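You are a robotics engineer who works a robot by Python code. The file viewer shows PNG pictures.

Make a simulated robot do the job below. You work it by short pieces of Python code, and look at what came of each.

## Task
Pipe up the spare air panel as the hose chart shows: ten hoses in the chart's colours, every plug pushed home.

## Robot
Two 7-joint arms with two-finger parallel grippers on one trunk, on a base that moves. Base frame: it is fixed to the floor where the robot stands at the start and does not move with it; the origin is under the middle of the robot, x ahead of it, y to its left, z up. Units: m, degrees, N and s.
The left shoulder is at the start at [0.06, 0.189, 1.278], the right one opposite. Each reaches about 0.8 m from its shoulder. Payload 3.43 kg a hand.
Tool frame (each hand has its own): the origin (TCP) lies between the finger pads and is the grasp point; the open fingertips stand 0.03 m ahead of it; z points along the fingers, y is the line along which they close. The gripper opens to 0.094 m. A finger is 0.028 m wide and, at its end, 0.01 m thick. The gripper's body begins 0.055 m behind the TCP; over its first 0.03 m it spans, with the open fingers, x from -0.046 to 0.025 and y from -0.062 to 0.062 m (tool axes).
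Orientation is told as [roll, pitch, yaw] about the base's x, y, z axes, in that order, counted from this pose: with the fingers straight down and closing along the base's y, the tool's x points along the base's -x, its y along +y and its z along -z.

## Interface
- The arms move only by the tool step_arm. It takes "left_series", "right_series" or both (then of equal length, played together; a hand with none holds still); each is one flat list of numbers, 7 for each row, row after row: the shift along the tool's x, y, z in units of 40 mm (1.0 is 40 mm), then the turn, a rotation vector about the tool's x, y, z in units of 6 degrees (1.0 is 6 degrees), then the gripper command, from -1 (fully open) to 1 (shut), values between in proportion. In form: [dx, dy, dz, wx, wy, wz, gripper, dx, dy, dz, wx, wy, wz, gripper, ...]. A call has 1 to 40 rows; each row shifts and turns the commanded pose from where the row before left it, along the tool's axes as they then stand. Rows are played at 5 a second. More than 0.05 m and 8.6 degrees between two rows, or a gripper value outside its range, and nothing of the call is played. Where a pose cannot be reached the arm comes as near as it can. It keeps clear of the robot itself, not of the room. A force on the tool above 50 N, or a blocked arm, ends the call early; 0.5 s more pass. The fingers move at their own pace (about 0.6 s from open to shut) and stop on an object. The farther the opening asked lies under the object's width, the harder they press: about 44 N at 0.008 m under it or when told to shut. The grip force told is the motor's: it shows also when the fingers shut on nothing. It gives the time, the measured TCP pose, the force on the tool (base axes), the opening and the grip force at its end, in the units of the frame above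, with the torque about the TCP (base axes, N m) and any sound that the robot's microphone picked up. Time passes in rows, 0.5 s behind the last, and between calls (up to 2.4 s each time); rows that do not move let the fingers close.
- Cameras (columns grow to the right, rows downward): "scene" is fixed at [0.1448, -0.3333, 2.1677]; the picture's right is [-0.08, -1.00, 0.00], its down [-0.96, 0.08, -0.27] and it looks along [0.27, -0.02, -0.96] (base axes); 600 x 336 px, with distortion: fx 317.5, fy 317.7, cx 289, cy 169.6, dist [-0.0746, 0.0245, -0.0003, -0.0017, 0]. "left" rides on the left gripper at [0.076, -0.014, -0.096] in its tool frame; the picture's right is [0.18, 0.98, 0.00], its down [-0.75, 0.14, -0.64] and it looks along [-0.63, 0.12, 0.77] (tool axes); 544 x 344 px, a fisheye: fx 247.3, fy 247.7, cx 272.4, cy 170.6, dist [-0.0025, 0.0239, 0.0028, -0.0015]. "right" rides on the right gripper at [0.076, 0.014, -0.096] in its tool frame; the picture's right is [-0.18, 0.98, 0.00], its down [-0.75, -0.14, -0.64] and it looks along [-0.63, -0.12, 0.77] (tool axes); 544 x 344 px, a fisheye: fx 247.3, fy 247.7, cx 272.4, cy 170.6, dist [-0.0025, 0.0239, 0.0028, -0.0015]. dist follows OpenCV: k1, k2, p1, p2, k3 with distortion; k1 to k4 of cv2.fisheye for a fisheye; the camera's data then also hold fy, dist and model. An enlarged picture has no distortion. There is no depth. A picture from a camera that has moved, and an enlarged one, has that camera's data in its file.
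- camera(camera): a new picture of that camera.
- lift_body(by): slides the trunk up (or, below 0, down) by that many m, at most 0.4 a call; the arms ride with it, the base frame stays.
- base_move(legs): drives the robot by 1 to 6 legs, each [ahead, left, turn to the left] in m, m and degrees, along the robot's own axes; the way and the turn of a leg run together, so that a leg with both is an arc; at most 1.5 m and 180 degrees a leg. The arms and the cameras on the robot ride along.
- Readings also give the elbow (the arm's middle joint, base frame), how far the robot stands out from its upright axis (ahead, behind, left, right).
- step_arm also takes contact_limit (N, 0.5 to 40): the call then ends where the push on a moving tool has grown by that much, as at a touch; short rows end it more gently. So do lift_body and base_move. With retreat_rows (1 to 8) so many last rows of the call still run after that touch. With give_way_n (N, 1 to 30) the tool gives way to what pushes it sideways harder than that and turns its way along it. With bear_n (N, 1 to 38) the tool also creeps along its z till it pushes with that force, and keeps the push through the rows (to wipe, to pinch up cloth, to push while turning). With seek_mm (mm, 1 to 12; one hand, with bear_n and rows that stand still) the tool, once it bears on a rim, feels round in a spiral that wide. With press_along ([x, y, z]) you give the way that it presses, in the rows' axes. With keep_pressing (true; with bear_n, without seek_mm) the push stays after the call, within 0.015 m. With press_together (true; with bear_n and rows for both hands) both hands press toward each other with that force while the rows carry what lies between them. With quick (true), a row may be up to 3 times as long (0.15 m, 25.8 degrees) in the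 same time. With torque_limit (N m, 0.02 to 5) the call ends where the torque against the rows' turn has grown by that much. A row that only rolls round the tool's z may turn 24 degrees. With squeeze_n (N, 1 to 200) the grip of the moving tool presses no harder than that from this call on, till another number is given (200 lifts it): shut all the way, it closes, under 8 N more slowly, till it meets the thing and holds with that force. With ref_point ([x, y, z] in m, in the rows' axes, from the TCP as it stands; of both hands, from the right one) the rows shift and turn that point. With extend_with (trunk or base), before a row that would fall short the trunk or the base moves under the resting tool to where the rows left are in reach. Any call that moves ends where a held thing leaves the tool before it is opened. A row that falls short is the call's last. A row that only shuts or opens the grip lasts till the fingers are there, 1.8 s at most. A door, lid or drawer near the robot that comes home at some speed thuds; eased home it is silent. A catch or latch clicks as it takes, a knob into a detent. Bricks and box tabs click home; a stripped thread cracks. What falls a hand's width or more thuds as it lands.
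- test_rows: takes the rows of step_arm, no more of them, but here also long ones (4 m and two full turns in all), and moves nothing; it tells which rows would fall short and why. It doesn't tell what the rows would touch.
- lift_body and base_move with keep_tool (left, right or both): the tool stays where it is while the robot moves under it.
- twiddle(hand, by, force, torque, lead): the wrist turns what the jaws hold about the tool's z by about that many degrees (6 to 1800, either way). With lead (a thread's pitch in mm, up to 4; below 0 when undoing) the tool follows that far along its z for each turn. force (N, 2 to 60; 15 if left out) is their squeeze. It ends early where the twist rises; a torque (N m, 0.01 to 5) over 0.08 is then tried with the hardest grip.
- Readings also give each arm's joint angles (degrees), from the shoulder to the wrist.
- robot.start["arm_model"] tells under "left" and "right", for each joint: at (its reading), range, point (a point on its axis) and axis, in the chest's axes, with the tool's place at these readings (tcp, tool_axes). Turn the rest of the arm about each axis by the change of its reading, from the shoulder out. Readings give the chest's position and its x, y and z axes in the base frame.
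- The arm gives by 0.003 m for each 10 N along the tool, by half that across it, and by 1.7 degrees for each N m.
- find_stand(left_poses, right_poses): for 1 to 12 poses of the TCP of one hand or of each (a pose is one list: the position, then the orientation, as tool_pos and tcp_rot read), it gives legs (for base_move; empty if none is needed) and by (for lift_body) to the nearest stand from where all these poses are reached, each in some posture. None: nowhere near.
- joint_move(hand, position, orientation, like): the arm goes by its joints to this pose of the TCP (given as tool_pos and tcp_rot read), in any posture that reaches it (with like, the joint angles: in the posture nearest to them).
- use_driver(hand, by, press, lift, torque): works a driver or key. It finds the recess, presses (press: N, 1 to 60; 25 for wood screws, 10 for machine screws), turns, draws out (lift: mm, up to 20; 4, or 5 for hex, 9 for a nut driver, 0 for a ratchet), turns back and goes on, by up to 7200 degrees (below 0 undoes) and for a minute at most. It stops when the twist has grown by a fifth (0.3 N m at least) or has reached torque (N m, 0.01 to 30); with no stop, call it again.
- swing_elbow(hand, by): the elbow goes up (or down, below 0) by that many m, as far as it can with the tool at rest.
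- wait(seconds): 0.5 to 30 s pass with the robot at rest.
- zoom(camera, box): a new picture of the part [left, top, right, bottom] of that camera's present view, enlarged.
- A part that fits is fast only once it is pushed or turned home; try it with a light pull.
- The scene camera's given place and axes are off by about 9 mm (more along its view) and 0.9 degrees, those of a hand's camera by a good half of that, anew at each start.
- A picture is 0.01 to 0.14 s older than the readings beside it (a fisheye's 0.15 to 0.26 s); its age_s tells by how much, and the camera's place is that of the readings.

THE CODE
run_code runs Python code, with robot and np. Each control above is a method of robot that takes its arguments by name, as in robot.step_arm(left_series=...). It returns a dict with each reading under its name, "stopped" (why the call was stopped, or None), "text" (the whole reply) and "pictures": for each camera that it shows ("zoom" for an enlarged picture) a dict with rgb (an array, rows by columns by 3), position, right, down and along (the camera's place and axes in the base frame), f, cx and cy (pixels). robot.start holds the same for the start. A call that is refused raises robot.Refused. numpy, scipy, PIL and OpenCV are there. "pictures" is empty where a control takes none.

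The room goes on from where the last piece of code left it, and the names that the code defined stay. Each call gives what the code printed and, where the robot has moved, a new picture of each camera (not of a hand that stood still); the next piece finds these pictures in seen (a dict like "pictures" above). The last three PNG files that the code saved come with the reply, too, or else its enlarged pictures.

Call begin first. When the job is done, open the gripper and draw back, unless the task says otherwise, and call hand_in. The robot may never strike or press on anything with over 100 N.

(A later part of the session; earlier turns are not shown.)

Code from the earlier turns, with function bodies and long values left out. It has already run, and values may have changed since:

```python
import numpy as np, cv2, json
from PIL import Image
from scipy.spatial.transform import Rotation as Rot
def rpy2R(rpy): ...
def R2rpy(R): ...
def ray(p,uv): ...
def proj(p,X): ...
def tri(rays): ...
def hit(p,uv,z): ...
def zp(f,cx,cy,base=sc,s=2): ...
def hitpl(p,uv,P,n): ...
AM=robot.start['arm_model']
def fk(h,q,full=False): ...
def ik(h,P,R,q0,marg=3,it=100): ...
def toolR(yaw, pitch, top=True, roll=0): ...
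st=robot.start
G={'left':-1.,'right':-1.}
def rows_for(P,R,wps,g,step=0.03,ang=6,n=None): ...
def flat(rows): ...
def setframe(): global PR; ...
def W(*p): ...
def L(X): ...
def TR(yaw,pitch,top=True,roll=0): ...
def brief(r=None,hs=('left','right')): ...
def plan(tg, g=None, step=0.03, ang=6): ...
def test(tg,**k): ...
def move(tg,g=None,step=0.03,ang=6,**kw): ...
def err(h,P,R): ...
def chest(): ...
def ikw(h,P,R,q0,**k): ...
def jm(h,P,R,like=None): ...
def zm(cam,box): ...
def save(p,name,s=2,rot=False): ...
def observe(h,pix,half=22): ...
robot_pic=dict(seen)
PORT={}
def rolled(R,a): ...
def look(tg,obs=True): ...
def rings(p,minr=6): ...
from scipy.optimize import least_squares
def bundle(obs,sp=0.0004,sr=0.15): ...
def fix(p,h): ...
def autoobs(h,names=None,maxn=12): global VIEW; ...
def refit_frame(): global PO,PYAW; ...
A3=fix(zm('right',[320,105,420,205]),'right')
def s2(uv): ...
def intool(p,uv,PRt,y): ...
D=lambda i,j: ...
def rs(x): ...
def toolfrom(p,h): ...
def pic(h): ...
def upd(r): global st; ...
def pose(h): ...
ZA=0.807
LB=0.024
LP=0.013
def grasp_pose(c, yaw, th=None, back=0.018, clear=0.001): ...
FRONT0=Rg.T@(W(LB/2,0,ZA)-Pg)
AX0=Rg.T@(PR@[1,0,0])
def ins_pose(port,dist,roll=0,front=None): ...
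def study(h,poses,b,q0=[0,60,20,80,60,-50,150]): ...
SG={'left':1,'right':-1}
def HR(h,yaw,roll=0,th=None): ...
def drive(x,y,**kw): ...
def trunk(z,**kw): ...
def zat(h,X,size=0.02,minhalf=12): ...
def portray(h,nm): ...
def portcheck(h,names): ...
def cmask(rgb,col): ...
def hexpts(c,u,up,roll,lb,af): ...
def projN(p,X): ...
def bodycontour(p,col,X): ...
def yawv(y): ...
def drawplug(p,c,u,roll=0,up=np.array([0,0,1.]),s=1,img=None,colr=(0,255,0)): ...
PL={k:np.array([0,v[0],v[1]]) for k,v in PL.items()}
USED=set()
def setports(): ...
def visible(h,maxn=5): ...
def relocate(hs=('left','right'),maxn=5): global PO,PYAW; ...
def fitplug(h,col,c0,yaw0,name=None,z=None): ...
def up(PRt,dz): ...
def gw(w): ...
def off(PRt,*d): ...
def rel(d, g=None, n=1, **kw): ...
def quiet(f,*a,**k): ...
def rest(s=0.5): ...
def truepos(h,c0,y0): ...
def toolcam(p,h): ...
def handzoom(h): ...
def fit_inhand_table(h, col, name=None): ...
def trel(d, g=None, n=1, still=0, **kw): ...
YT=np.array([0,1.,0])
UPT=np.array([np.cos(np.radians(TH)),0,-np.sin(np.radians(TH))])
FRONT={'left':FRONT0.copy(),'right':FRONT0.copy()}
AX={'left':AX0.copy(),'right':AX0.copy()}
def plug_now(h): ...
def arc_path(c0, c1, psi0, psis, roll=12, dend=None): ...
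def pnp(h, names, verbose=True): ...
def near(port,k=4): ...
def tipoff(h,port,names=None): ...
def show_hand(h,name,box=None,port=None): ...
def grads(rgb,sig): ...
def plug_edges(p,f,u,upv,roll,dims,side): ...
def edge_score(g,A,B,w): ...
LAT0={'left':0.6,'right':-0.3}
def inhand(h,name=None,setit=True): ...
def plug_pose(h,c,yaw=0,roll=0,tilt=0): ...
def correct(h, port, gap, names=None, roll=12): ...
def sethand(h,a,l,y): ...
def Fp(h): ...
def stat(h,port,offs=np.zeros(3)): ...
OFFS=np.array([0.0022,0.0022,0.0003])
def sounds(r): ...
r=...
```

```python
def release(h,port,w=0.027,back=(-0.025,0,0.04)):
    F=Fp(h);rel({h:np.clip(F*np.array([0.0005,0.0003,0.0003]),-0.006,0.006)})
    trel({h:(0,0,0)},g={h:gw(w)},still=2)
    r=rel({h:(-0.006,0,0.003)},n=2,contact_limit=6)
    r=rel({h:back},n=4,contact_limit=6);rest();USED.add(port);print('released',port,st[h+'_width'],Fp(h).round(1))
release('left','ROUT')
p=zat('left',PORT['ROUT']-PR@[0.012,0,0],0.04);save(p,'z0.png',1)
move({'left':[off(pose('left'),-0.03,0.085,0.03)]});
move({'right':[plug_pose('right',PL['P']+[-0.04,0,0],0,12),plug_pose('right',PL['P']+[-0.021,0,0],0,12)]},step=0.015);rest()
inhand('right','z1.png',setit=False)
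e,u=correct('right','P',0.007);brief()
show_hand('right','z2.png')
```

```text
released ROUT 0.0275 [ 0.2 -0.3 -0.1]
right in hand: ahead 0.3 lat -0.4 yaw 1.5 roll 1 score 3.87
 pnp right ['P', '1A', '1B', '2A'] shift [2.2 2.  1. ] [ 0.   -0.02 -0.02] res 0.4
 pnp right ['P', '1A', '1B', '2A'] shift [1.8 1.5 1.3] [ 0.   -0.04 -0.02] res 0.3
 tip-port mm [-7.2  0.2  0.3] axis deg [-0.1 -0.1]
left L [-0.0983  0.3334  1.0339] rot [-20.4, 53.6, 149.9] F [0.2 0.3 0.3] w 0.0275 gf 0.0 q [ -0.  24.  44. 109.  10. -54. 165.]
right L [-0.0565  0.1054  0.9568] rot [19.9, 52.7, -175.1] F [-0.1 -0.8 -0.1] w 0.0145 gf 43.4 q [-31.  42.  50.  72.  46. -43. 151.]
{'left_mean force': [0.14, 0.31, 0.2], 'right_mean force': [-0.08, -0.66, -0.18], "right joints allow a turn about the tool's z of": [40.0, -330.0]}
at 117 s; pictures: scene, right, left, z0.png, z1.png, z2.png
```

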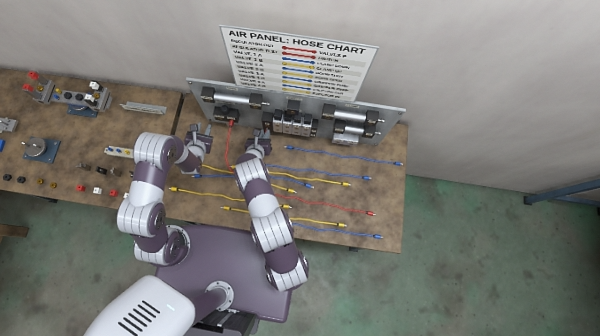

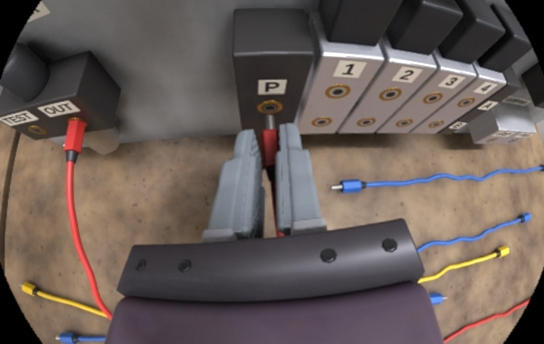

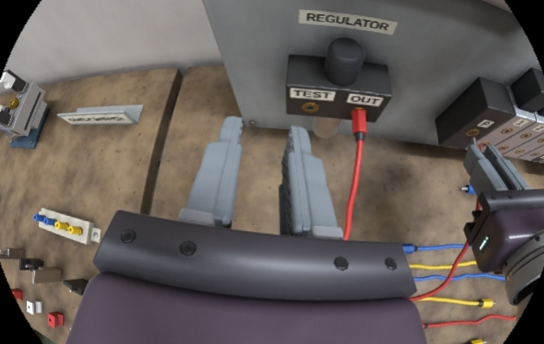

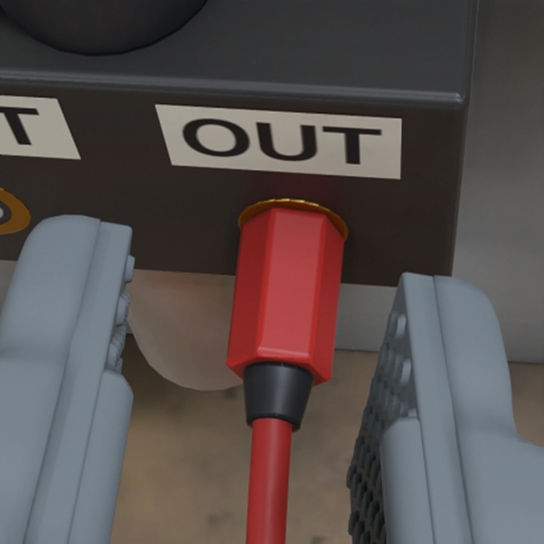

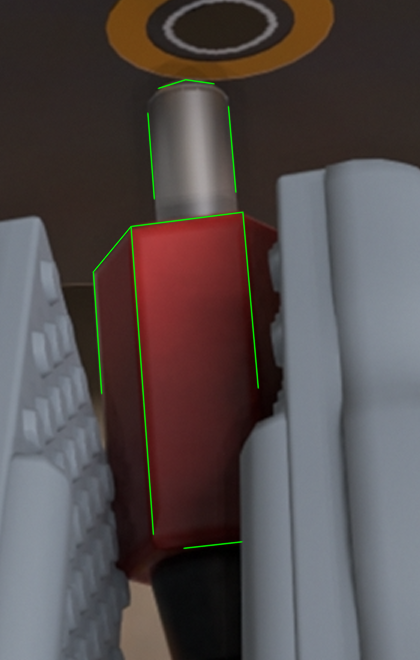

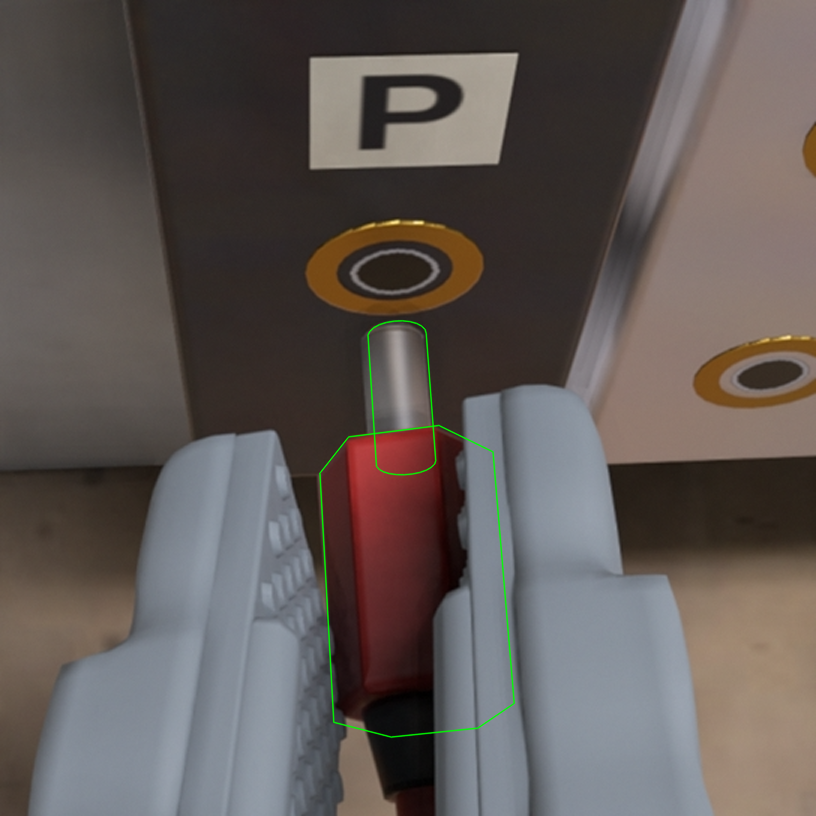

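```python
PO=np.array([0.6552,-0.3963,-0.0002]);PYAW=-13.37;setframe();setports()
def tipnow(h,port,offs):
    P,R=pose(h);P=0.65*P+0.35*np.array(st[h+'_tool_pos']);return L(P+R@(FRONT[h]+AX[h]*LP))+offs-PL[port]
def push_home(h,port,e,maxF=27):
    # e: measured tip offset from the port now
    offs=e-tipnow(h,port,0);log=[]
    def note(tag):
        tp=tipnow(h,port,offs);log.append('%s d=%.1f F=%s'%(tag,tp[0]*1000,Fp(h).round(1)));return tp
    rel({h:(-e[0]-0.003,-e[1],-e[2])},n=2);rest();note('near')
    r=rel({h:(0.009,0,0)},n=6,contact_limit=7);rest();tp=note('enter');snap='heard' in r and 'snap' in r['heard']
    if tp[0]<1.8e-3:
        print('\n'.join(log));print('NOT ENTERED');return False
    for i in range(12):
        F=Fp(h);lat=np.clip(F[1:]*0.00015,-0.0007,0.0007)
        r=rel({h:(0.004,lat[0],lat[1])},n=3,contact_limit=12);r2=rest();tp=note('push '+str(r.get('heard',''))+str(r2.get('heard','')))
        snap=snap or 'snap' in str(r.get('heard',''))+str(r2.get('heard',''))
        if snap or Fp(h)[0]<-maxF: break
    if not snap:
        print('\n'.join(log));print('NO SNAP');return False
    if Fp(h)[0]>-12: rel({h:(0.003,0,0)},n=2,contact_limit=10);rest();note('seat')
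    for i in range(5):
        F=Fp(h)
        if F[0]>3.5: break
        r=rel({h:(-min(0.008,max(0.002,(5-F[0])*0.0005)),0,0)},n=3);rest();tp=note('pull '+str(r.get('heard','')))
    print('\n'.join(log));ok=Fp(h)[0]>3 and tp[0]>0.0108
    print('HOME' if ok else 'CHECK');return ok
e,u=tipoff('right','P')
ok=push_home('right','P',e);show_hand('right','z1.png')
if ok:
    release('right','P');save(zat('right',PORT['P']-PR@[0.012,0,0],0.04),'z0.png',1)
```

```text
pnp right ['P', '1A', '1B', '2A'] shift [ 0.3 -0.7  1.4] [-0.04 -0.01  0.02] res 0.2
 tip-port mm [-7.1  0.3  0.3] axis deg [-0.2 -0.2]
near d=-4.6 F=[-0.2 -0.4 -0.6]
enter d=2.8 F=[-3.8 -1.4  1.4]
push  d=6.5 F=[-5.4 -0.3  1.4]
push  d=7.5 F=[-9.8  1.   1.9]
push snap d=11.3 F=[-10.   -0.3   1.6]
seat d=12.4 F=[-14.2   1.1   2.3]
pull  d=11.3 F=[-2.6  0.2 -0. ]
pull  d=12.4 F=[ 6.9  1.5 -2.6]
HOME
released P 0.0273 [ 0.1  0.1 -0.1]
at 135 s; pictures: scene, right, z1.png, z0.png
```

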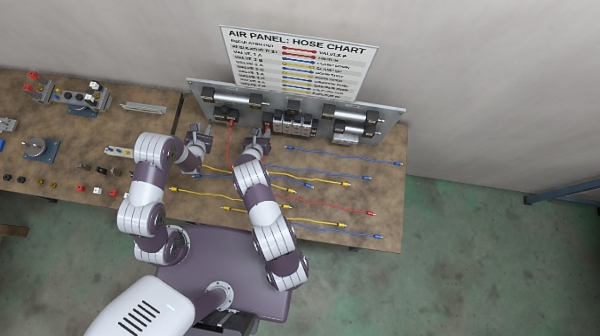

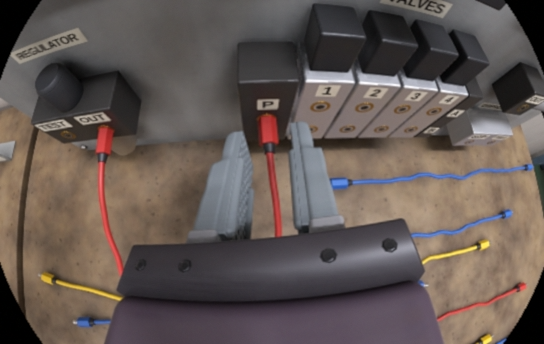

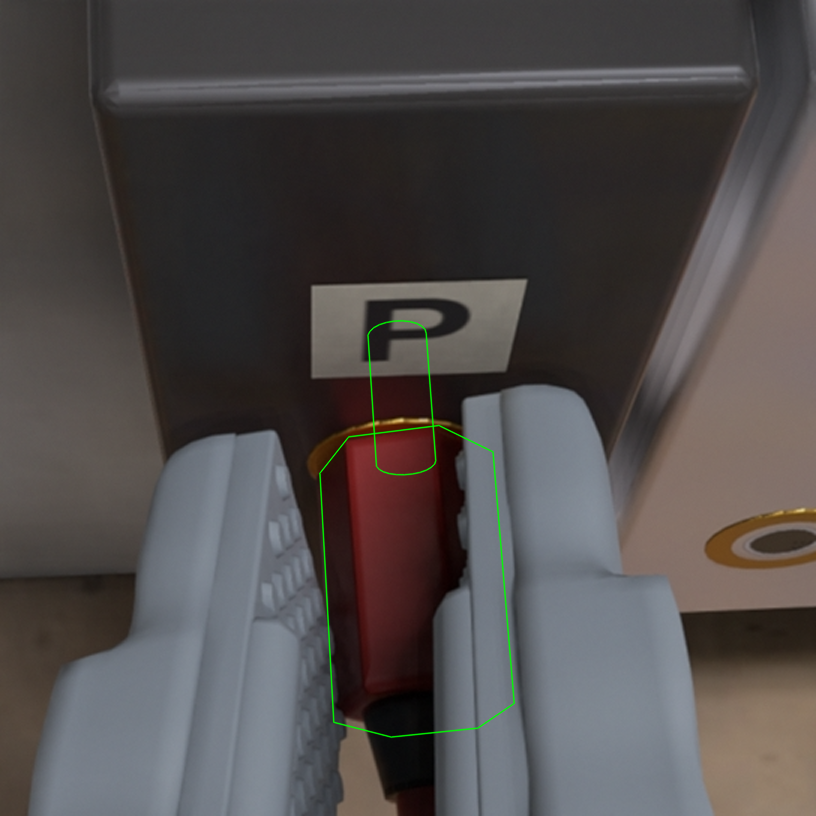

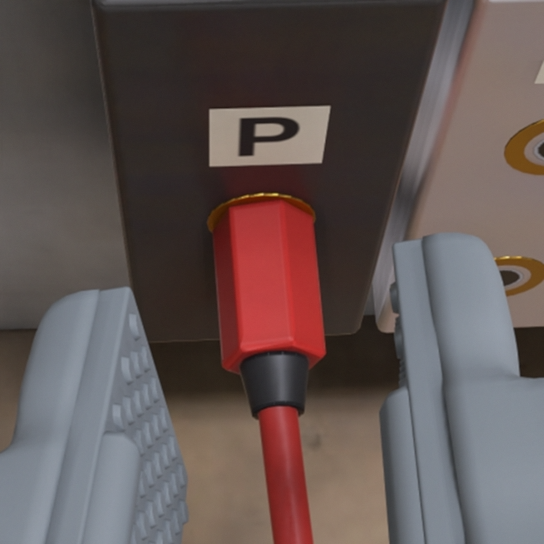

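```python
tg={'right':[off(pose('right'),-0.02,-0.05,0.03),plug_pose('right',[-0.10,-0.15,1.0],20,20)],'left':[off(pose('left'),0,0.02,0.01),plug_pose('left',[-0.10,0.42,1.03],10,25)]}
look(tg,obs=False)
save(pic('left'),'z0.png');save(pic('right'),'z1.png');ZS=fix(zm('scene',[170,100,370,215]),'scene');save(ZS,'z2.png')
```

```text
every row is in reach
left L [-0.1322  0.4053  1.0499] rot [-38.9, 47.1, 143.9] F [ 0.2 -0.1  0.5] w 0.0275 gf 0.1 q [  4.  19.  45. 115.  22. -58. 150.]
right L [-0.1309 -0.1326  1.0224] rot [31.8, 49.9, 174.1] F [-1.2 -0.7 -0.1] w 0.0273 gf 0.0 q [ -5.  15.  62.  96.  38. -52. 151.]
{'left_mean force': [0.04, 0.08, -0.12], 'right_mean force': [-0.09, -0.02, 0.02]}
at 138 s; pictures: scene, right, left, z0.png, z1.png, z2.png
```

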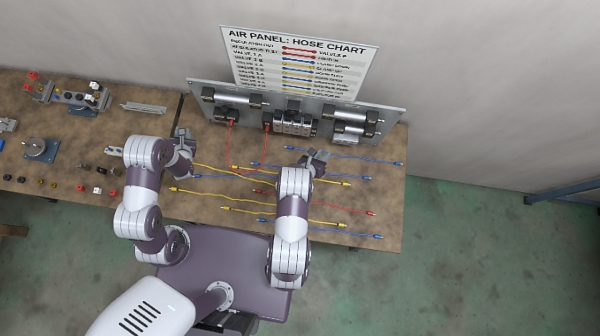

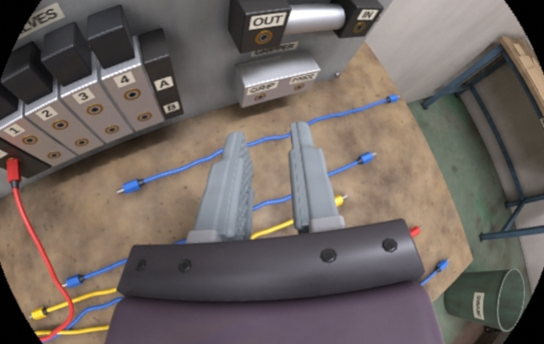

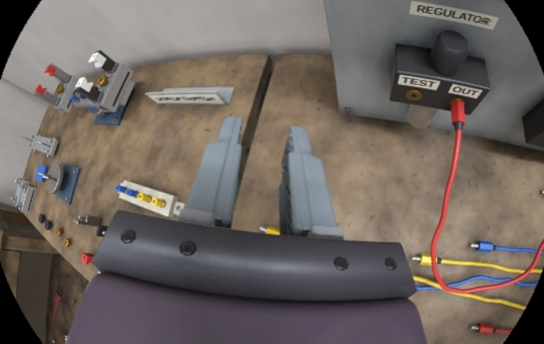

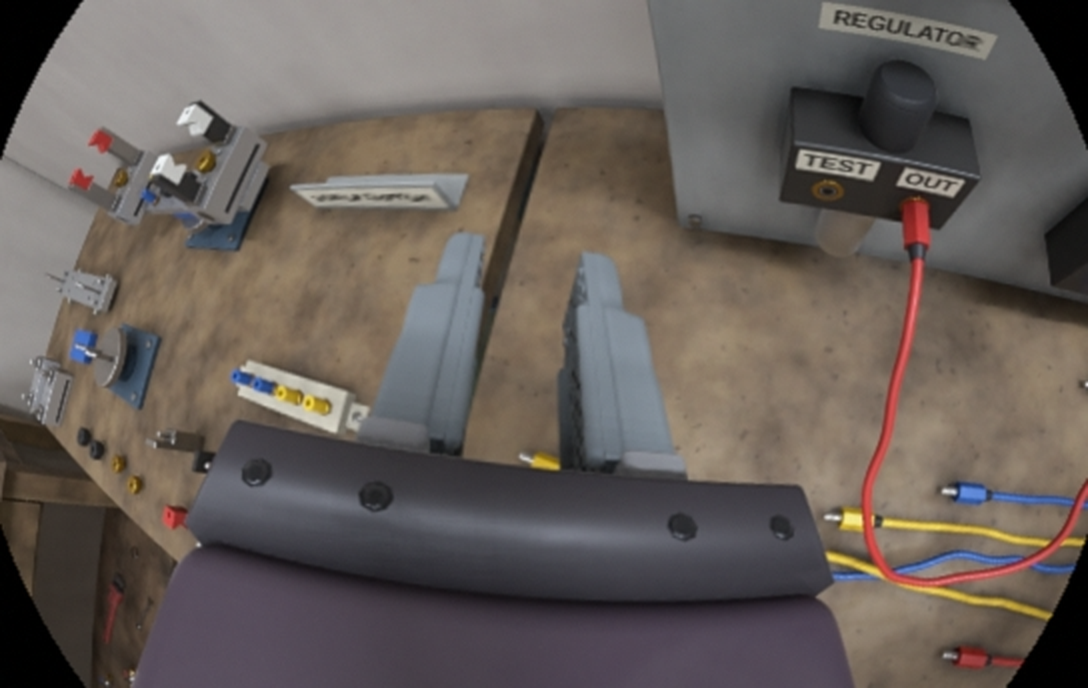

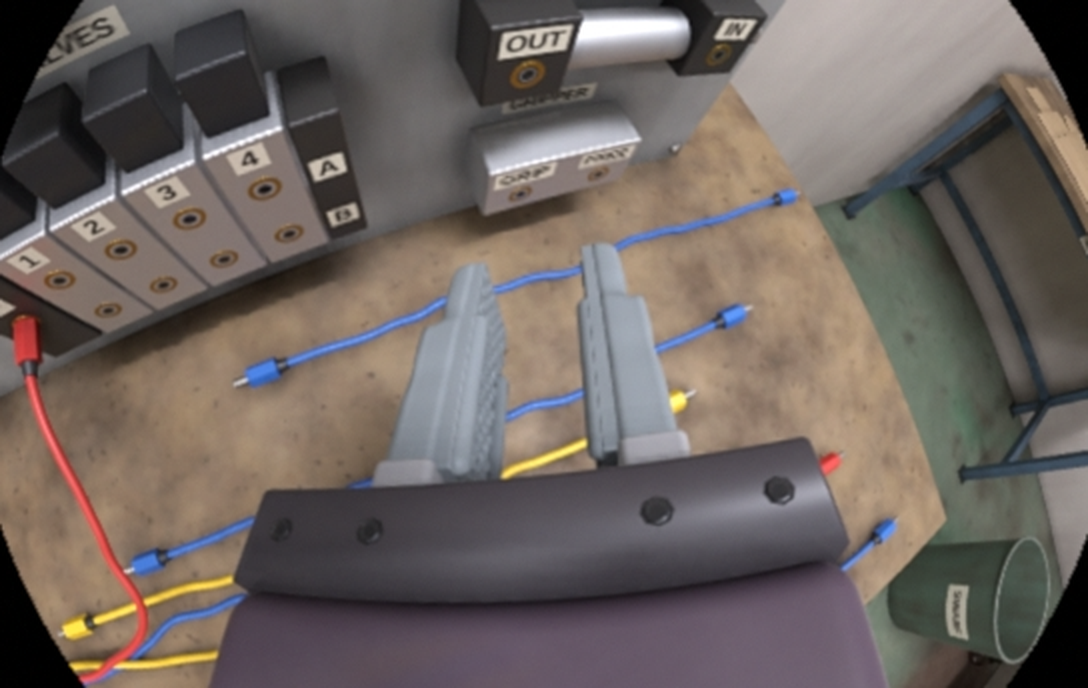

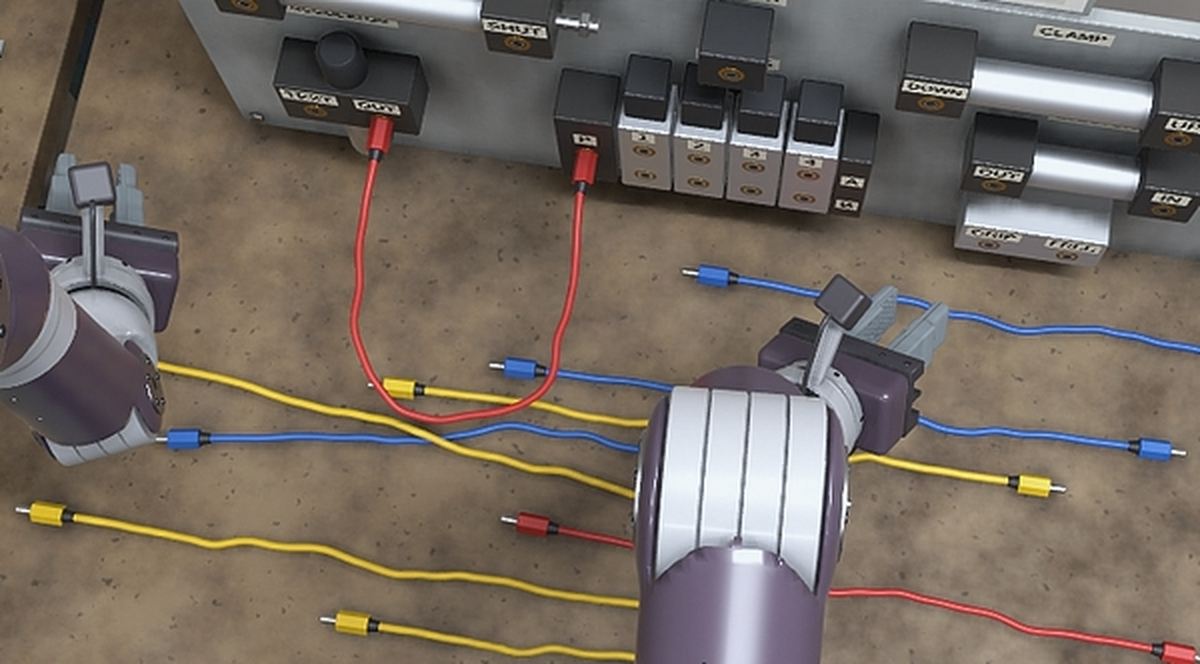

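```python
pl=fix(robot_pic['left'],'left')
scp=[(372,165),(360,250),(354,320),(372,385),(405,412),(445,420),(490,413),(535,392),(558,345),(575,270),(580,205)]
lp=np.array([(917,265),(908,350),(886,440),(868,490),(869,545),(890,577),(925,584),(975,577),(1025,563),(1065,533),(1086,485)],float)
lpd=np.vstack([np.linspace(a,b,30) for a,b in zip(lp[:-1],lp[1:])]);lr=[ray(pl,s2(uv)) for uv in lpd]
U1=[]
for uv in scp[:8]:
    r0=ray(ZS,s2(uv));c=[tri([r0,r_]) for r_ in lr];c=[x for x in c if 0.8<x[0][2]<0.96];X,e_=min(c,key=lambda x:x[1][0]);U1.append(L(X));print(L(X),round(e_[0],4))
def rod(a,b,ua=(-1,0,0),ub=(-1,0,0),Lg=0.15,ell=0.465,N=20,x0=None):
    # a,b: plug front faces (panel frame); ua,ub: ways in which the hose leaves; Lg=(EI/w)^(1/3)
    ua=np.array(ua,float);ub=np.array(ub,float);a=np.array(a)+ua*0.032;b=np.array(b)+ub*0.032;ds=ell/N
    if x0 is None:
        s=np.linspace(0,1,N+1)[1:-1,None];x0=a*(1-s)+b*s+np.sin(np.pi*s)*np.array([-0.14,0,-0.03])
    def res(x):
        P=np.vstack([a,x.reshape(-1,3),b]);d=np.diff(P,axis=0)/ds;T=np.vstack([ua,d,-ub]);k=np.diff(T,axis=0);wt=np.ones(len(k));wt[[0,-1]]=2
        return np.r_[(k*np.sqrt(wt/ds/2)[:,None]).ravel(),np.sqrt(ds/Lg**3*(P[1:-1,2]+0.2)),150*(np.linalg.norm(d,axis=1)-1),3000*np.minimum(P[1:-1,2]-0.803,0),3000*np.maximum(P[1:-1,0]+0.003,0)]
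    s=least_squares(res,np.array(x0).ravel(),max_nfev=400);return np.vstack([a,s.x.reshape(-1,3),b])
for Lg in (0.12,0.15,0.18,0.22):
    P_=rod(PL['ROUT'],PL['P'],Lg=Lg);print(Lg,P_[[3,6,10]].round(3).tolist())
Image.new('RGB',(8,8)).save('z0.png')
```

```text
[-0.0356  0.2554  0.9415] 0.0001
[-0.0951  0.2558  0.9211] 0.0004
[-0.1407  0.2553  0.8957] 0.0001
[-0.1843  0.2351  0.8831] 0.0
[-0.1905  0.2154  0.8413] 0.0
[-0.1955  0.1817  0.8559] 0.0002
[-0.1864  0.1485  0.8618] 0.0002
[-0.1685  0.1166  0.8743] 0.0002
0.12 [[-0.097, 0.259, 0.916], [-0.148, 0.25, 0.871], [-0.183, 0.181, 0.829]]
0.15 [[-0.1, 0.259, 0.926], [-0.162, 0.25, 0.897], [-0.208, 0.181, 0.869]]
0.18 [[-0.101, 0.259, 0.932], [-0.167, 0.25, 0.913], [-0.217, 0.18, 0.895]]
0.22 [[-0.101, 0.259, 0.935], [-0.169, 0.25, 0.925], [-0.22, 0.18, 0.914]]
at 138 s; pictures: z0.png
```

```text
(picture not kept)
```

```python
LG=0.14;RODS={('ROUT','P'):rod(PL['ROUT'],PL['P'],Lg=LG)}
def safe(tg,**kw):
    tx=test(tg)['text']
    if 'would' in tx: print(tx);raise RuntimeError('unreachable')
    r=move(tg,**kw)
    if r['stopped']: raise RuntimeError('stopped')
    return r
def resethand(h): FRONT[h]=FRONT0.copy();AX[h]=AX0.copy()
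def hover(h,c,yaw,dz=0.04): return up(grasp_pose(c,yaw),dz)
def turn_about(h,pt,axis,deg,shift=np.zeros(3),still=2):
    # tool-frame turn about a point, plus a shift
    dR=Rot.from_rotvec(np.array(axis)*np.radians(deg)).as_matrix();d=pt-dR@pt+shift;k=max(1,int(np.ceil(abs(deg)/3)))
    rows=rows_for(np.zeros(3),np.eye(3),[(d,dR)],G[h],n=[k])+[[0]*6+[G[h]]]*still
    r=upd(robot.step_arm(**{h+'_series':flat(rows)}))
    if r['stopped']:print('STOPPED',r['stopped'])
def pick(h,col,c,yaw,w=0.028,yawlim=None,close=True):
    # the hand hovers over the plug already
    resethand(h);rest();f=fitplug(h,col,c,yaw)
    if f is None or f[2]>0.6 or np.linalg.norm(f[0][:2]-np.array(c[:2]))>0.03: raise RuntimeError('plug fit')
    y=f[1] if yawlim is None else np.clip(f[1],*yawlim);g_=grasp_pose(f[0],y)
    safe({h:[up(g_,0.022)]},g={h:gw(w)},step=0.015,ang=3)
    safe({h:[up(g_,0.005)]},contact_limit=4)
    r=rel({h:(0,0,-0.011)},n=11,contact_limit=3) if False else quiet(rel,{h:(0,0,-0.011)},n=11,contact_limit=3)
    rest();z=0.5*(pose(h)[0][2]+st[h+'_tool_pos'][2])-g_[0][2];Fz=Fp(h)[2];print(h,'touch dz mm',round(z*1000,1),'F',round(Fz,1),bool(r['stopped']))
    if not r['stopped'] or z>0.002: raise RuntimeError('touch')
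    trel({h:UPT*(0.0009+max(Fz,0)*0.0003)},still=2)
    for it in range(3):
        x=fit_inhand_table(h,col);dy=np.degrees(x[2]*10) if yawlim is None else 0
        if abs(x[0]-0.0002)<0.0007 and abs(x[1]-LAT0[h]/1000)<0.0013 and abs(dy)<1.3: break
        if abs(x[0])>0.008 or abs(x[1])>0.008 or abs(dy)>8: raise RuntimeError('offset')
        turn_about(h,FRONT0-AX0*LB/2,np.cross(AX0,YT),dy,AX0*(x[0]-0.0002)+YT*(x[1]-LAT0[h]/1000))
    if not close: return
    trel({h:(0,0,0)},g={h:gw(0.019)},still=2);trel({h:(0,0,0)},g={h:1},still=3)
    x,im=inhand(h);print(h,'width',st[h+'_width']);return im
def sceneview(name='z2.png',box=(165,100,415,255),s=2):
    global ZS
    ZS=fix(zm('scene',box),'scene');save(ZS,name,s)
trunk(1.22);drive(-0.59,-0.15);rest(1.0)
c=[-0.0356,-0.496];resethand('left');resethand('right')
safe({'right':[plug_pose('right',[-0.12,-0.46,0.95],50,15),off(hover('right',c,-78),-0.04,0,0.03)]},g={'right':gw(0.032)})
safe({'right':[hover('right',c,-78)]},contact_limit=5);rest();brief()
fitplug('right','B',c,-90,'z0.png');sceneview()
```

```text
chest [-0.5894 -0.1666  1.221 ] [0.0403, -0.4167, -14.4]
left L [-0.1222  0.1149  1.027 ] rot [-38.8, 47.0, 144.2] F [-0.4 -0.5  0.3] w 0.0275 gf 0.2 q [  4.  19.  46. 115.  22. -58. 150.]
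right L [-0.0384 -0.4735  0.8672] rot [0.7, 55.0, 89.3] F [-0.3 -0.1 -0.3] w 0.0325 gf 0.1 q [ -6.  71.  32.  47. 104. -57. 143.]
{'left_mean force': [-0.3, 0.27, 0.0], 'right_mean force': [-0.04, -0.17, 0.08]}
right plug [-0.0343 -0.4961] yaw -89.8 rms mm 0.15
at 147 s; pictures: scene, right, left, z0.png, z2.png
```

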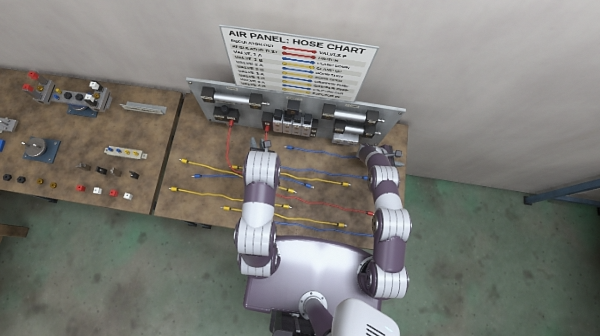

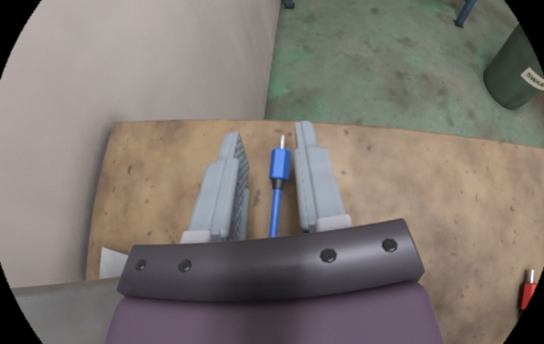

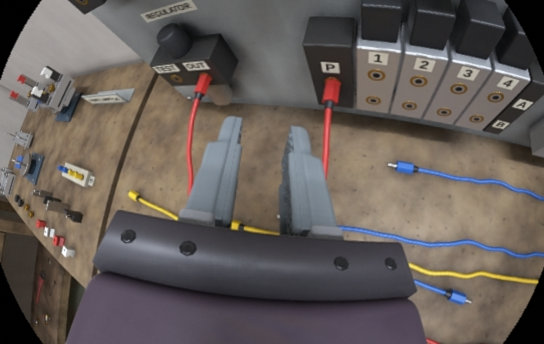

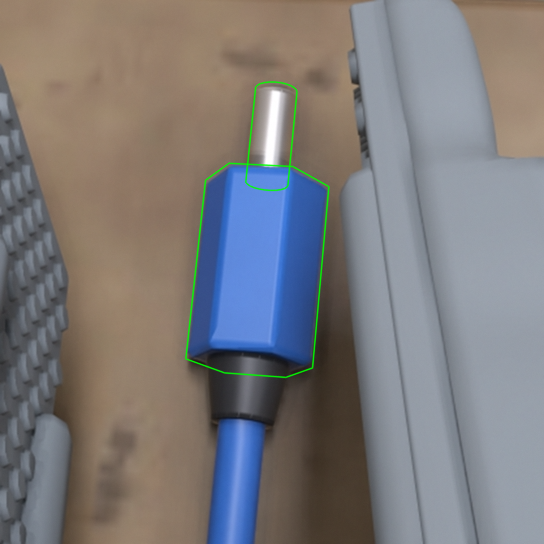

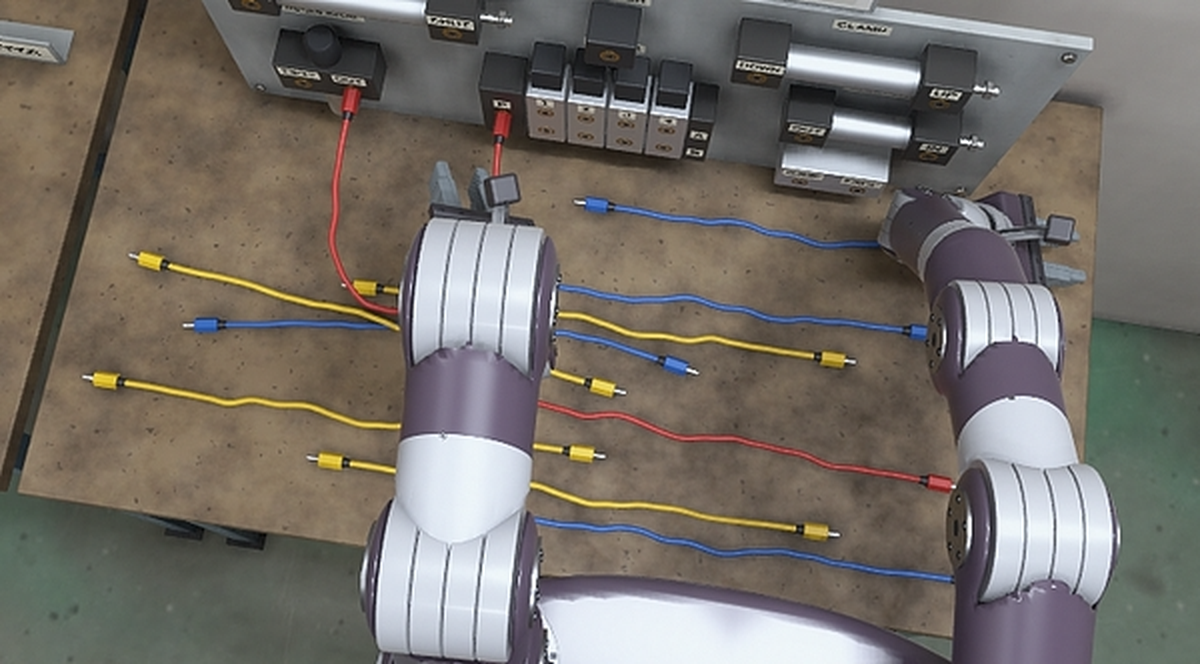

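```python
im=pick('right','B',[-0.0343,-0.496],-90,w=0.032,yawlim=(-79,-79));save(im,'z0.png',0.6)
safe({'right':[off(pose('right'),-0.005,0,0.02),plug_pose('right',[-0.08,-0.50,0.89],82,0),plug_pose('right',[-0.20,-0.55,0.90],95,0),plug_pose('right',[-0.28,-0.60,0.89],100,0)]},step=0.02)
safe({'left':[plug_pose('left',[-0.11,0.0,1.0],40,20),plug_pose('left',[-0.11,-0.10,0.95],65,5)]},g={'left':gw(0.032)});rest();brief()
sceneview()
```

```text
right plug [-0.0343 -0.4961] yaw -89.9 rms mm 0.15
right touch dz mm 0.3 F 0.3 True
right ahead -1.6 lat 1.5 yaw 10.7 rms px 1.4
right ahead 0.4 lat -0.6 yaw 10.8 rms px 1.3
right in hand: ahead 1.8 lat -0.3 yaw 1.6 roll 4 score 3.10
right width 0.0143
left L [-0.1254 -0.137   0.9718] rot [-8.5, 54.5, -135.4] F [-0.4  0.5  0.1] w 0.0322 gf 0.1 q [-42.  57.  20.  72. 126. -70. 143.]
right L [-0.2736 -0.5639  0.9123] rot [-0.4, 54.9, 67.7] F [0.3 0.4 0.4] w 0.0143 gf 44.1 q [  8.  28.  71.  75.  93. -55. 173.]
{'left_mean force': [0.12, -0.14, 0.17], 'right_mean force': [-0.29, 0.51, 0.05]}
at 164 s; pictures: scene, right, left, z0.png, z2.png
```

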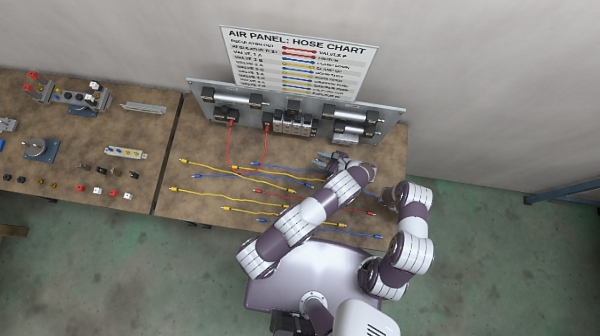

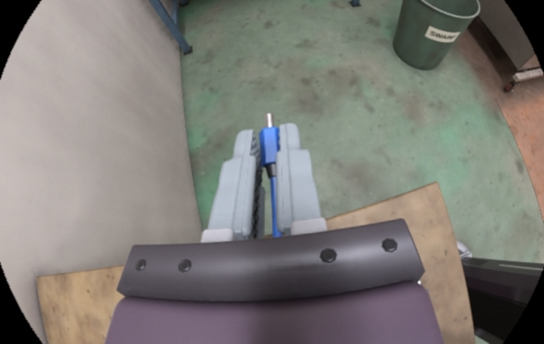

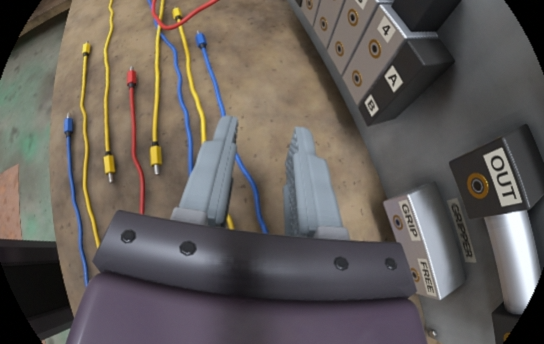

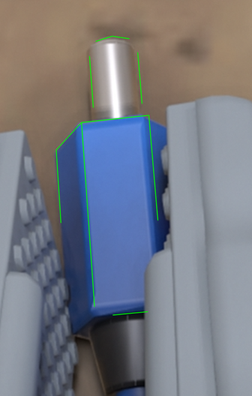

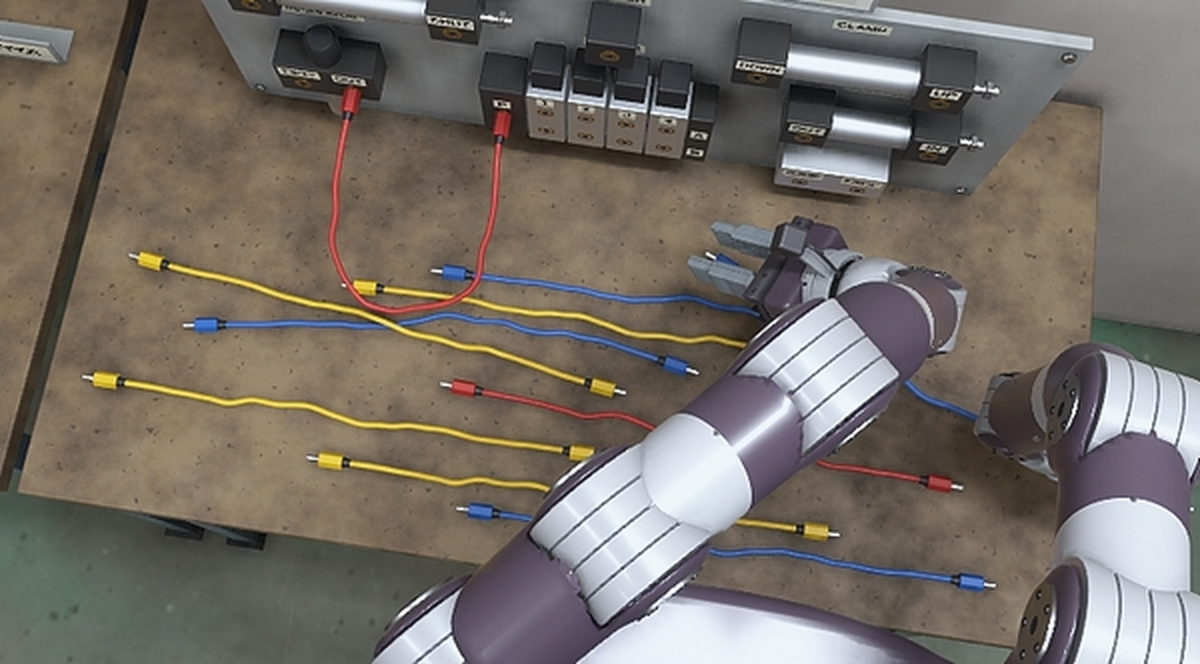

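```python
def sp(uv,z=None): return L(hit(ZS,s2(uv),z or ZA))
tip=sp((707,254));c=tip-0.025*np.array([np.cos(np.radians(66)),np.sin(np.radians(66)),0]);print(tip,c)
safe({'left':[hover('left',c,66,0.045)]},contact_limit=5);rest()
f=fitplug('left','B',c,66,'z0.png')
im=pick('left','B',f[0],f[1]);save(im,'z1.png',0.6);brief()
```

```text
[-0.071  -0.1228  0.8072] [-0.0811 -0.1457  0.8072]
left plug [-0.0795 -0.1451] yaw 66.2 rms mm 0.11
left plug [-0.0796 -0.145 ] yaw 66.2 rms mm 0.12
left touch dz mm -0.3 F -0.1 True
left ahead -1.1 lat -1.1 yaw -1.0 rms px 1.9
left ahead 0.4 lat 0.4 yaw 0.5 rms px 1.4
left in hand: ahead -0.6 lat 0.6 yaw 2.5 roll -3 score 3.04
left width 0.0143
left L [-0.09   -0.1659  0.8287] rot [0.5, 55.3, -125.9] F [-0.  -0.3 -0.2] w 0.0143 gf 44.4 q [-42.  96.   7.  36. 127. -76. 141.]
right L [-0.2735 -0.5638  0.9123] rot [-0.5, 54.9, 67.7] F [-0.1 -0.1 -0.5] w 0.0142 gf 44.2 q [  8.  28.  71.  75.  93. -55. 174.]
{'left_mean force': [0.29, 0.04, 0.08], 'right_mean force': [0.05, 0.09, -0.46], "left joints allow a turn about the tool's z of": [310.0, -30.0]}
at 178 s; pictures: scene, left, z0.png, z1.png
```

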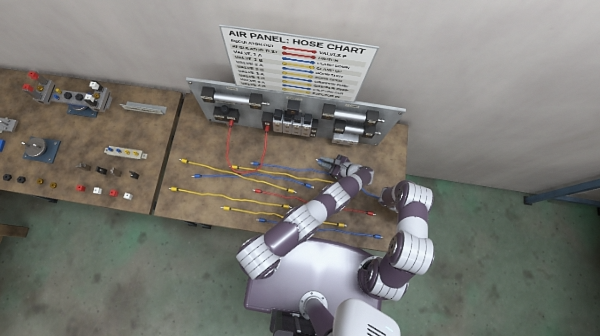

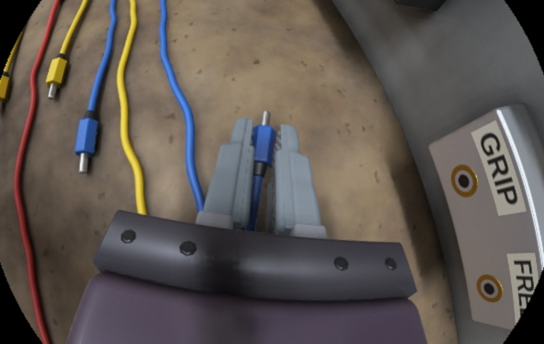

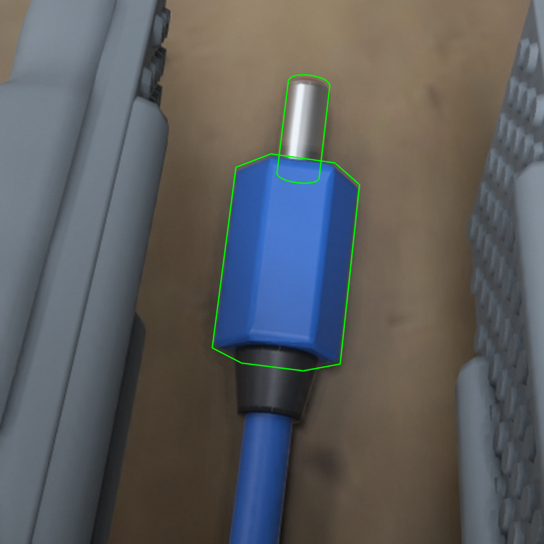

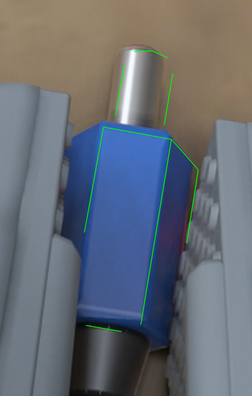

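```python
def margin(h,P,R,b):
    # best joint margin (deg) over the elbow's redundancy, camera-on-top family
    m=AM[h];c=W(b);Pc=PR.T@(P-c);Rc=PR.T@R;wr=Pc-Rc[:,2]*0.205
    sh=np.array(m['point'][1]);v=wr-sh;az=np.arctan2(v[1],v[0]);r=np.hypot(v[0],v[1]);z=v[2]
    best=-99;er=np.array([np.cos(az),np.sin(az),0]);lat=np.array([-np.sin(az),np.cos(az),0])
    for q3 in np.arange(-20,91,10.):
        # links in the arm's plane, angles from the vertical
        a=np.radians(q3);e=np.array([0.159*0+0.162*np.sin(a+A3),0.159+0.162*np.cos(a+A3)]);le=np.linalg.norm(e);ae=np.arctan2(e[0],e[1])
        d=np.hypot(r,z);cg=(d*d-le*le-LF*LF)/(2*le*LF)
        if abs(cg)>1: continue
        g=np.arccos(cg);t1=np.arctan2(r,z)-np.arctan2(LF*np.sin(g),le+LF*np.cos(g));q2=np.degrees(t1-ae)
        fa=t1+g+AFO;q4=np.degrees(fa)-q2-q3-A4
        f=er*np.sin(fa)+np.array([0,0,np.cos(fa)]);n6=np.cross(Rc[:,2],f);q6=-np.degrees(np.arcsin(min(1,np.linalg.norm(n6))));n6/=np.linalg.norm(n6)+1e-9
        if Rc[:,2]@f<0: q6=-180-q6
        q5=SG[h]*np.degrees(np.arctan2(-np.cross(lat,n6)@f,lat@n6));q7=SG[h]*np.degrees(np.arctan2(-np.cross(n6,Rc[:,1])@Rc[:,2],n6@Rc[:,1]))%360
        q=np.array([np.degrees(az)*SG[h],q2,q3,q4,q5,q6,q7]);rg=np.array(m['range']);mm=np.minimum(q-rg[:,0],rg[:,1]-q);mm[3]-=15;mm[1]-=10
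        if mm.min()>best: best=mm.min();bq=q
    return best,(bq if best>-99 else None)
m=AM['left'];pt=np.array(m['point']);er=(pt[5]-pt[1])[:2];er/=np.linalg.norm(er);pl2=lambda v:np.array([v[:2]@er,v[2]]);ang=lambda v:np.degrees(np.arctan2(*pl2(v)))
at=m['at'];A3=np.radians(ang(pt[3]-pt[2])-at[1]-at[2]);LF=np.linalg.norm(pt[5]-pt[3]);fa=ang(-np.array(m['axis'][4]));AFO=np.radians(fa-ang(pt[5]-pt[3]));A4=fa-sum(at[1:4])
print(ang(pt[2]-pt[1])-at[1],np.degrees(A3),LF,np.degrees(AFO),A4)
for h in ('left','right'): print(margin(h,*pose(h),L(st['chest position'])),st[h+'_joint angles'])
```

```text
-0.0613625984568511 12.253329040207904 0.27265824762878527 7.3052776858583 -0.0546981354363254
(np.float64(21.72119844140049), array([-42.8084,  99.9248,   0.    ,  38.7212, 127.0615, -75.8078, 140.4916])) [-41.9, 96.2, 6.8, 36.2, 127.0, -75.5, 141.2]
(np.float64(5.0), array([  9.8388,  18.2103,  90.    ,  58.8042,  97.5408, -55.5493, 164.4967])) [8.1, 28.4, 71.0, 74.9, 93.1, -55.1, 173.5]
at 178 s; pictures: none, as the robot has not moved
```

```python
def findbase(tg,show=True):
    f=lambda b:min(margin(h,P,R,b)[0] for h in tg for P,R in tg[h])
    ym=np.mean([L(P)[1] for h in tg for P,R in tg[h]]);res=[]
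    for x in (-0.58,-0.62,-0.66,-0.70,-0.75,-0.80):
        for y in np.clip(ym+np.array([-0.08,-0.04,0,0.04,0.08]),-(0.15 if x>-0.69 else 0.3),(0.15 if x>-0.69 else 0.3)):
            for z in (1.16,1.22,1.28,1.34): res.append((round(f((x,y,z)),1),x,round(y,3),z))
    res=sorted(set(res),reverse=True)
    if show: print([tuple(float(v) for v in r) for r in res[:4]])
    return res[0][1:]
def drive(x,y,**kw):
    c=L(st['chest position']);hd=st['robot x, y, heading'][2]
    d=Rot.from_euler('z',PYAW-hd,degrees=True).apply([x-c[0],y-c[1],0])
    r=upd(robot.base_move(legs=[[float(d[0]),float(d[1]*0.95),0.]],**kw))
    if r['stopped']:print('STOPPED',r['stopped']);raise RuntimeError('base')
    rest(1.0);print('chest',L(st['chest position']),st['robot x, y, heading'][2]);return r
def line_pose(cl,cr,z,roll=0):
    # both hands with the hose straight; cl,cr: plug centres
    cl=np.array([cl[0],cl[1],z]);cr=np.array([cr[0],cr[1],z]);u=(cl-cr)/np.linalg.norm(cl-cr);y=np.degrees(np.arctan2(u[1],u[0]))
    return {'left':[plug_pose('left',cl+u*0.012,y,roll)],'right':[plug_pose('right',cr-u*0.012,180-y,roll)]}
def cat(*ts): return {h:sum([t_[h] for t_ in ts],[]) for h in ts[0]}
sethand('left',-0.4,0.6,0)
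al,ar=(-0.382,0.20),(-0.312,-0.29)
tg={'left':[grasp_pose(al,92),up(grasp_pose(al,92),0.08)],'right':[grasp_pose(ar,-86),up(grasp_pose(ar,-86),0.08)]}
b=findbase(tg)
safe({'left':[off(pose('left'),-0.005,-0.003,0.03),off(pose('left'),-0.02,-0.003,0.10)]},step=0.02)
safe(cat(line_pose((-0.17,-0.03),(-0.24,-0.52),0.92,5),line_pose((-0.25,0.06),(-0.20,-0.432),0.92,5)),step=0.025);rest();brief()
```

```text
[(17.9, -0.8, 0.035, 1.16), (17.6, -0.8, -0.045, 1.16), (16.5, -0.8, -0.005, 1.16), (16.3, -0.8, -0.085, 1.16)]
left L [-0.2433  0.0364  0.9383] rot [-8.8, 54.3, -104.9] F [-0.2  0.1 -0.7] w 0.0143 gf 43.4 q [-26.  44.  37.  90. 130. -60. 166.]
right L [-0.2007 -0.406   0.9433] rot [9.1, 54.4, 91.1] F [0.9 0.1 0.1] w 0.0142 gf 43.5 q [-20.  32.  60.  74. 115. -60. 157.]
{'left_mean force': [0.06, -0.36, -0.32], 'right_mean force': [-0.56, 0.31, -0.73]}
at 184 s; pictures: scene, right, left
```

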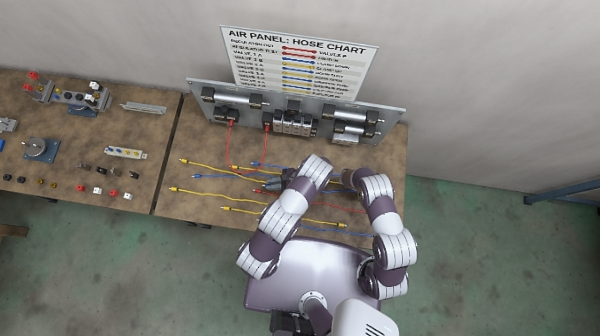

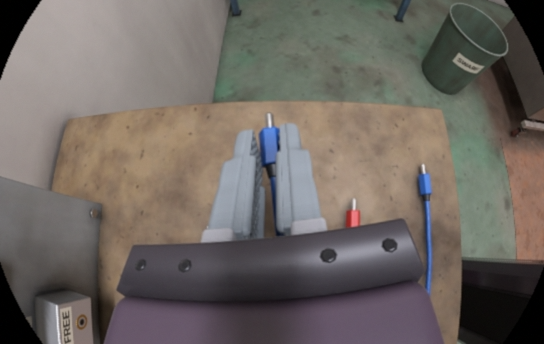

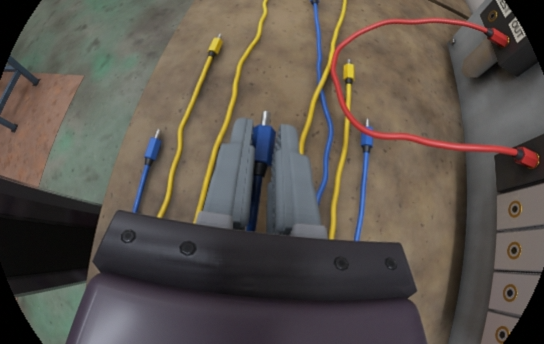

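```python
def place(cl,cr,yl=None,yr=None):
    safe(line_pose(cl,cr,0.86),step=0.025);rest()
    u=np.array(cl)-np.array(cr);y=np.degrees(np.arctan2(u[1],u[0]))
    gl=grasp_pose(cl,yl or y);gr=grasp_pose(cr,yr or y-180)
    safe({'left':[up(gl,0.008)],'right':[up(gr,0.008)]},contact_limit=5)
    for h,g_ in (('left',gl),('right',gr)):
        r=quiet(rel,{h:(0,0,-0.011)},n=11,contact_limit=2.5);rest();print(h,'down',err(h,*g_)[0],Fp(h).round(1))
    trel({'left':UPT*0.0005,'right':UPT*0.0005},g={'left':gw(0.026),'right':gw(0.026)},still=3)
    rel({'left':(0,0,0.05),'right':(0,0,0.05)},n=5);rest()
drive(-0.76,-0.03)
place(al,ar);brief()
fa=fitplug('left','B',al,98,'z0.png');fb=fitplug('right','B',ar,-82,'z1.png')
```

```text
chest [-0.7602 -0.0355  1.2169] -14.7
left down [ 0.7 -0.3  1.7] [ 0.2  0.1 -0.2]
right down [ 1.9 -0.9  0.1] [ 0.4 -0.5 -0. ]
left L [-0.3797  0.1767  0.8792] rot [-0.3, 55.3, -95.4] F [-0.3  0.  -0.2] w 0.0264 gf 0.1 q [-21.  58.  36.  77. 126. -61. 170.]
right L [-0.3133 -0.2687  0.8801] rot [-0.3, 55.2, 84.6] F [-0.4 -0.2 -0.5] w 0.0266 gf 0.0 q [-20.  50.  54.  57. 112. -60. 159.]
{'left_mean force': [0.04, -0.1, -0.57], 'right_mean force': [-0.11, -0.15, -0.06]}
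left plug [-0.3807  0.2007] yaw 98.1 rms mm 0.13
right plug [-0.31   -0.2929] yaw -82.4 rms mm 0.5
at 201 s; pictures: scene, right, left, z0.png, z1.png
```

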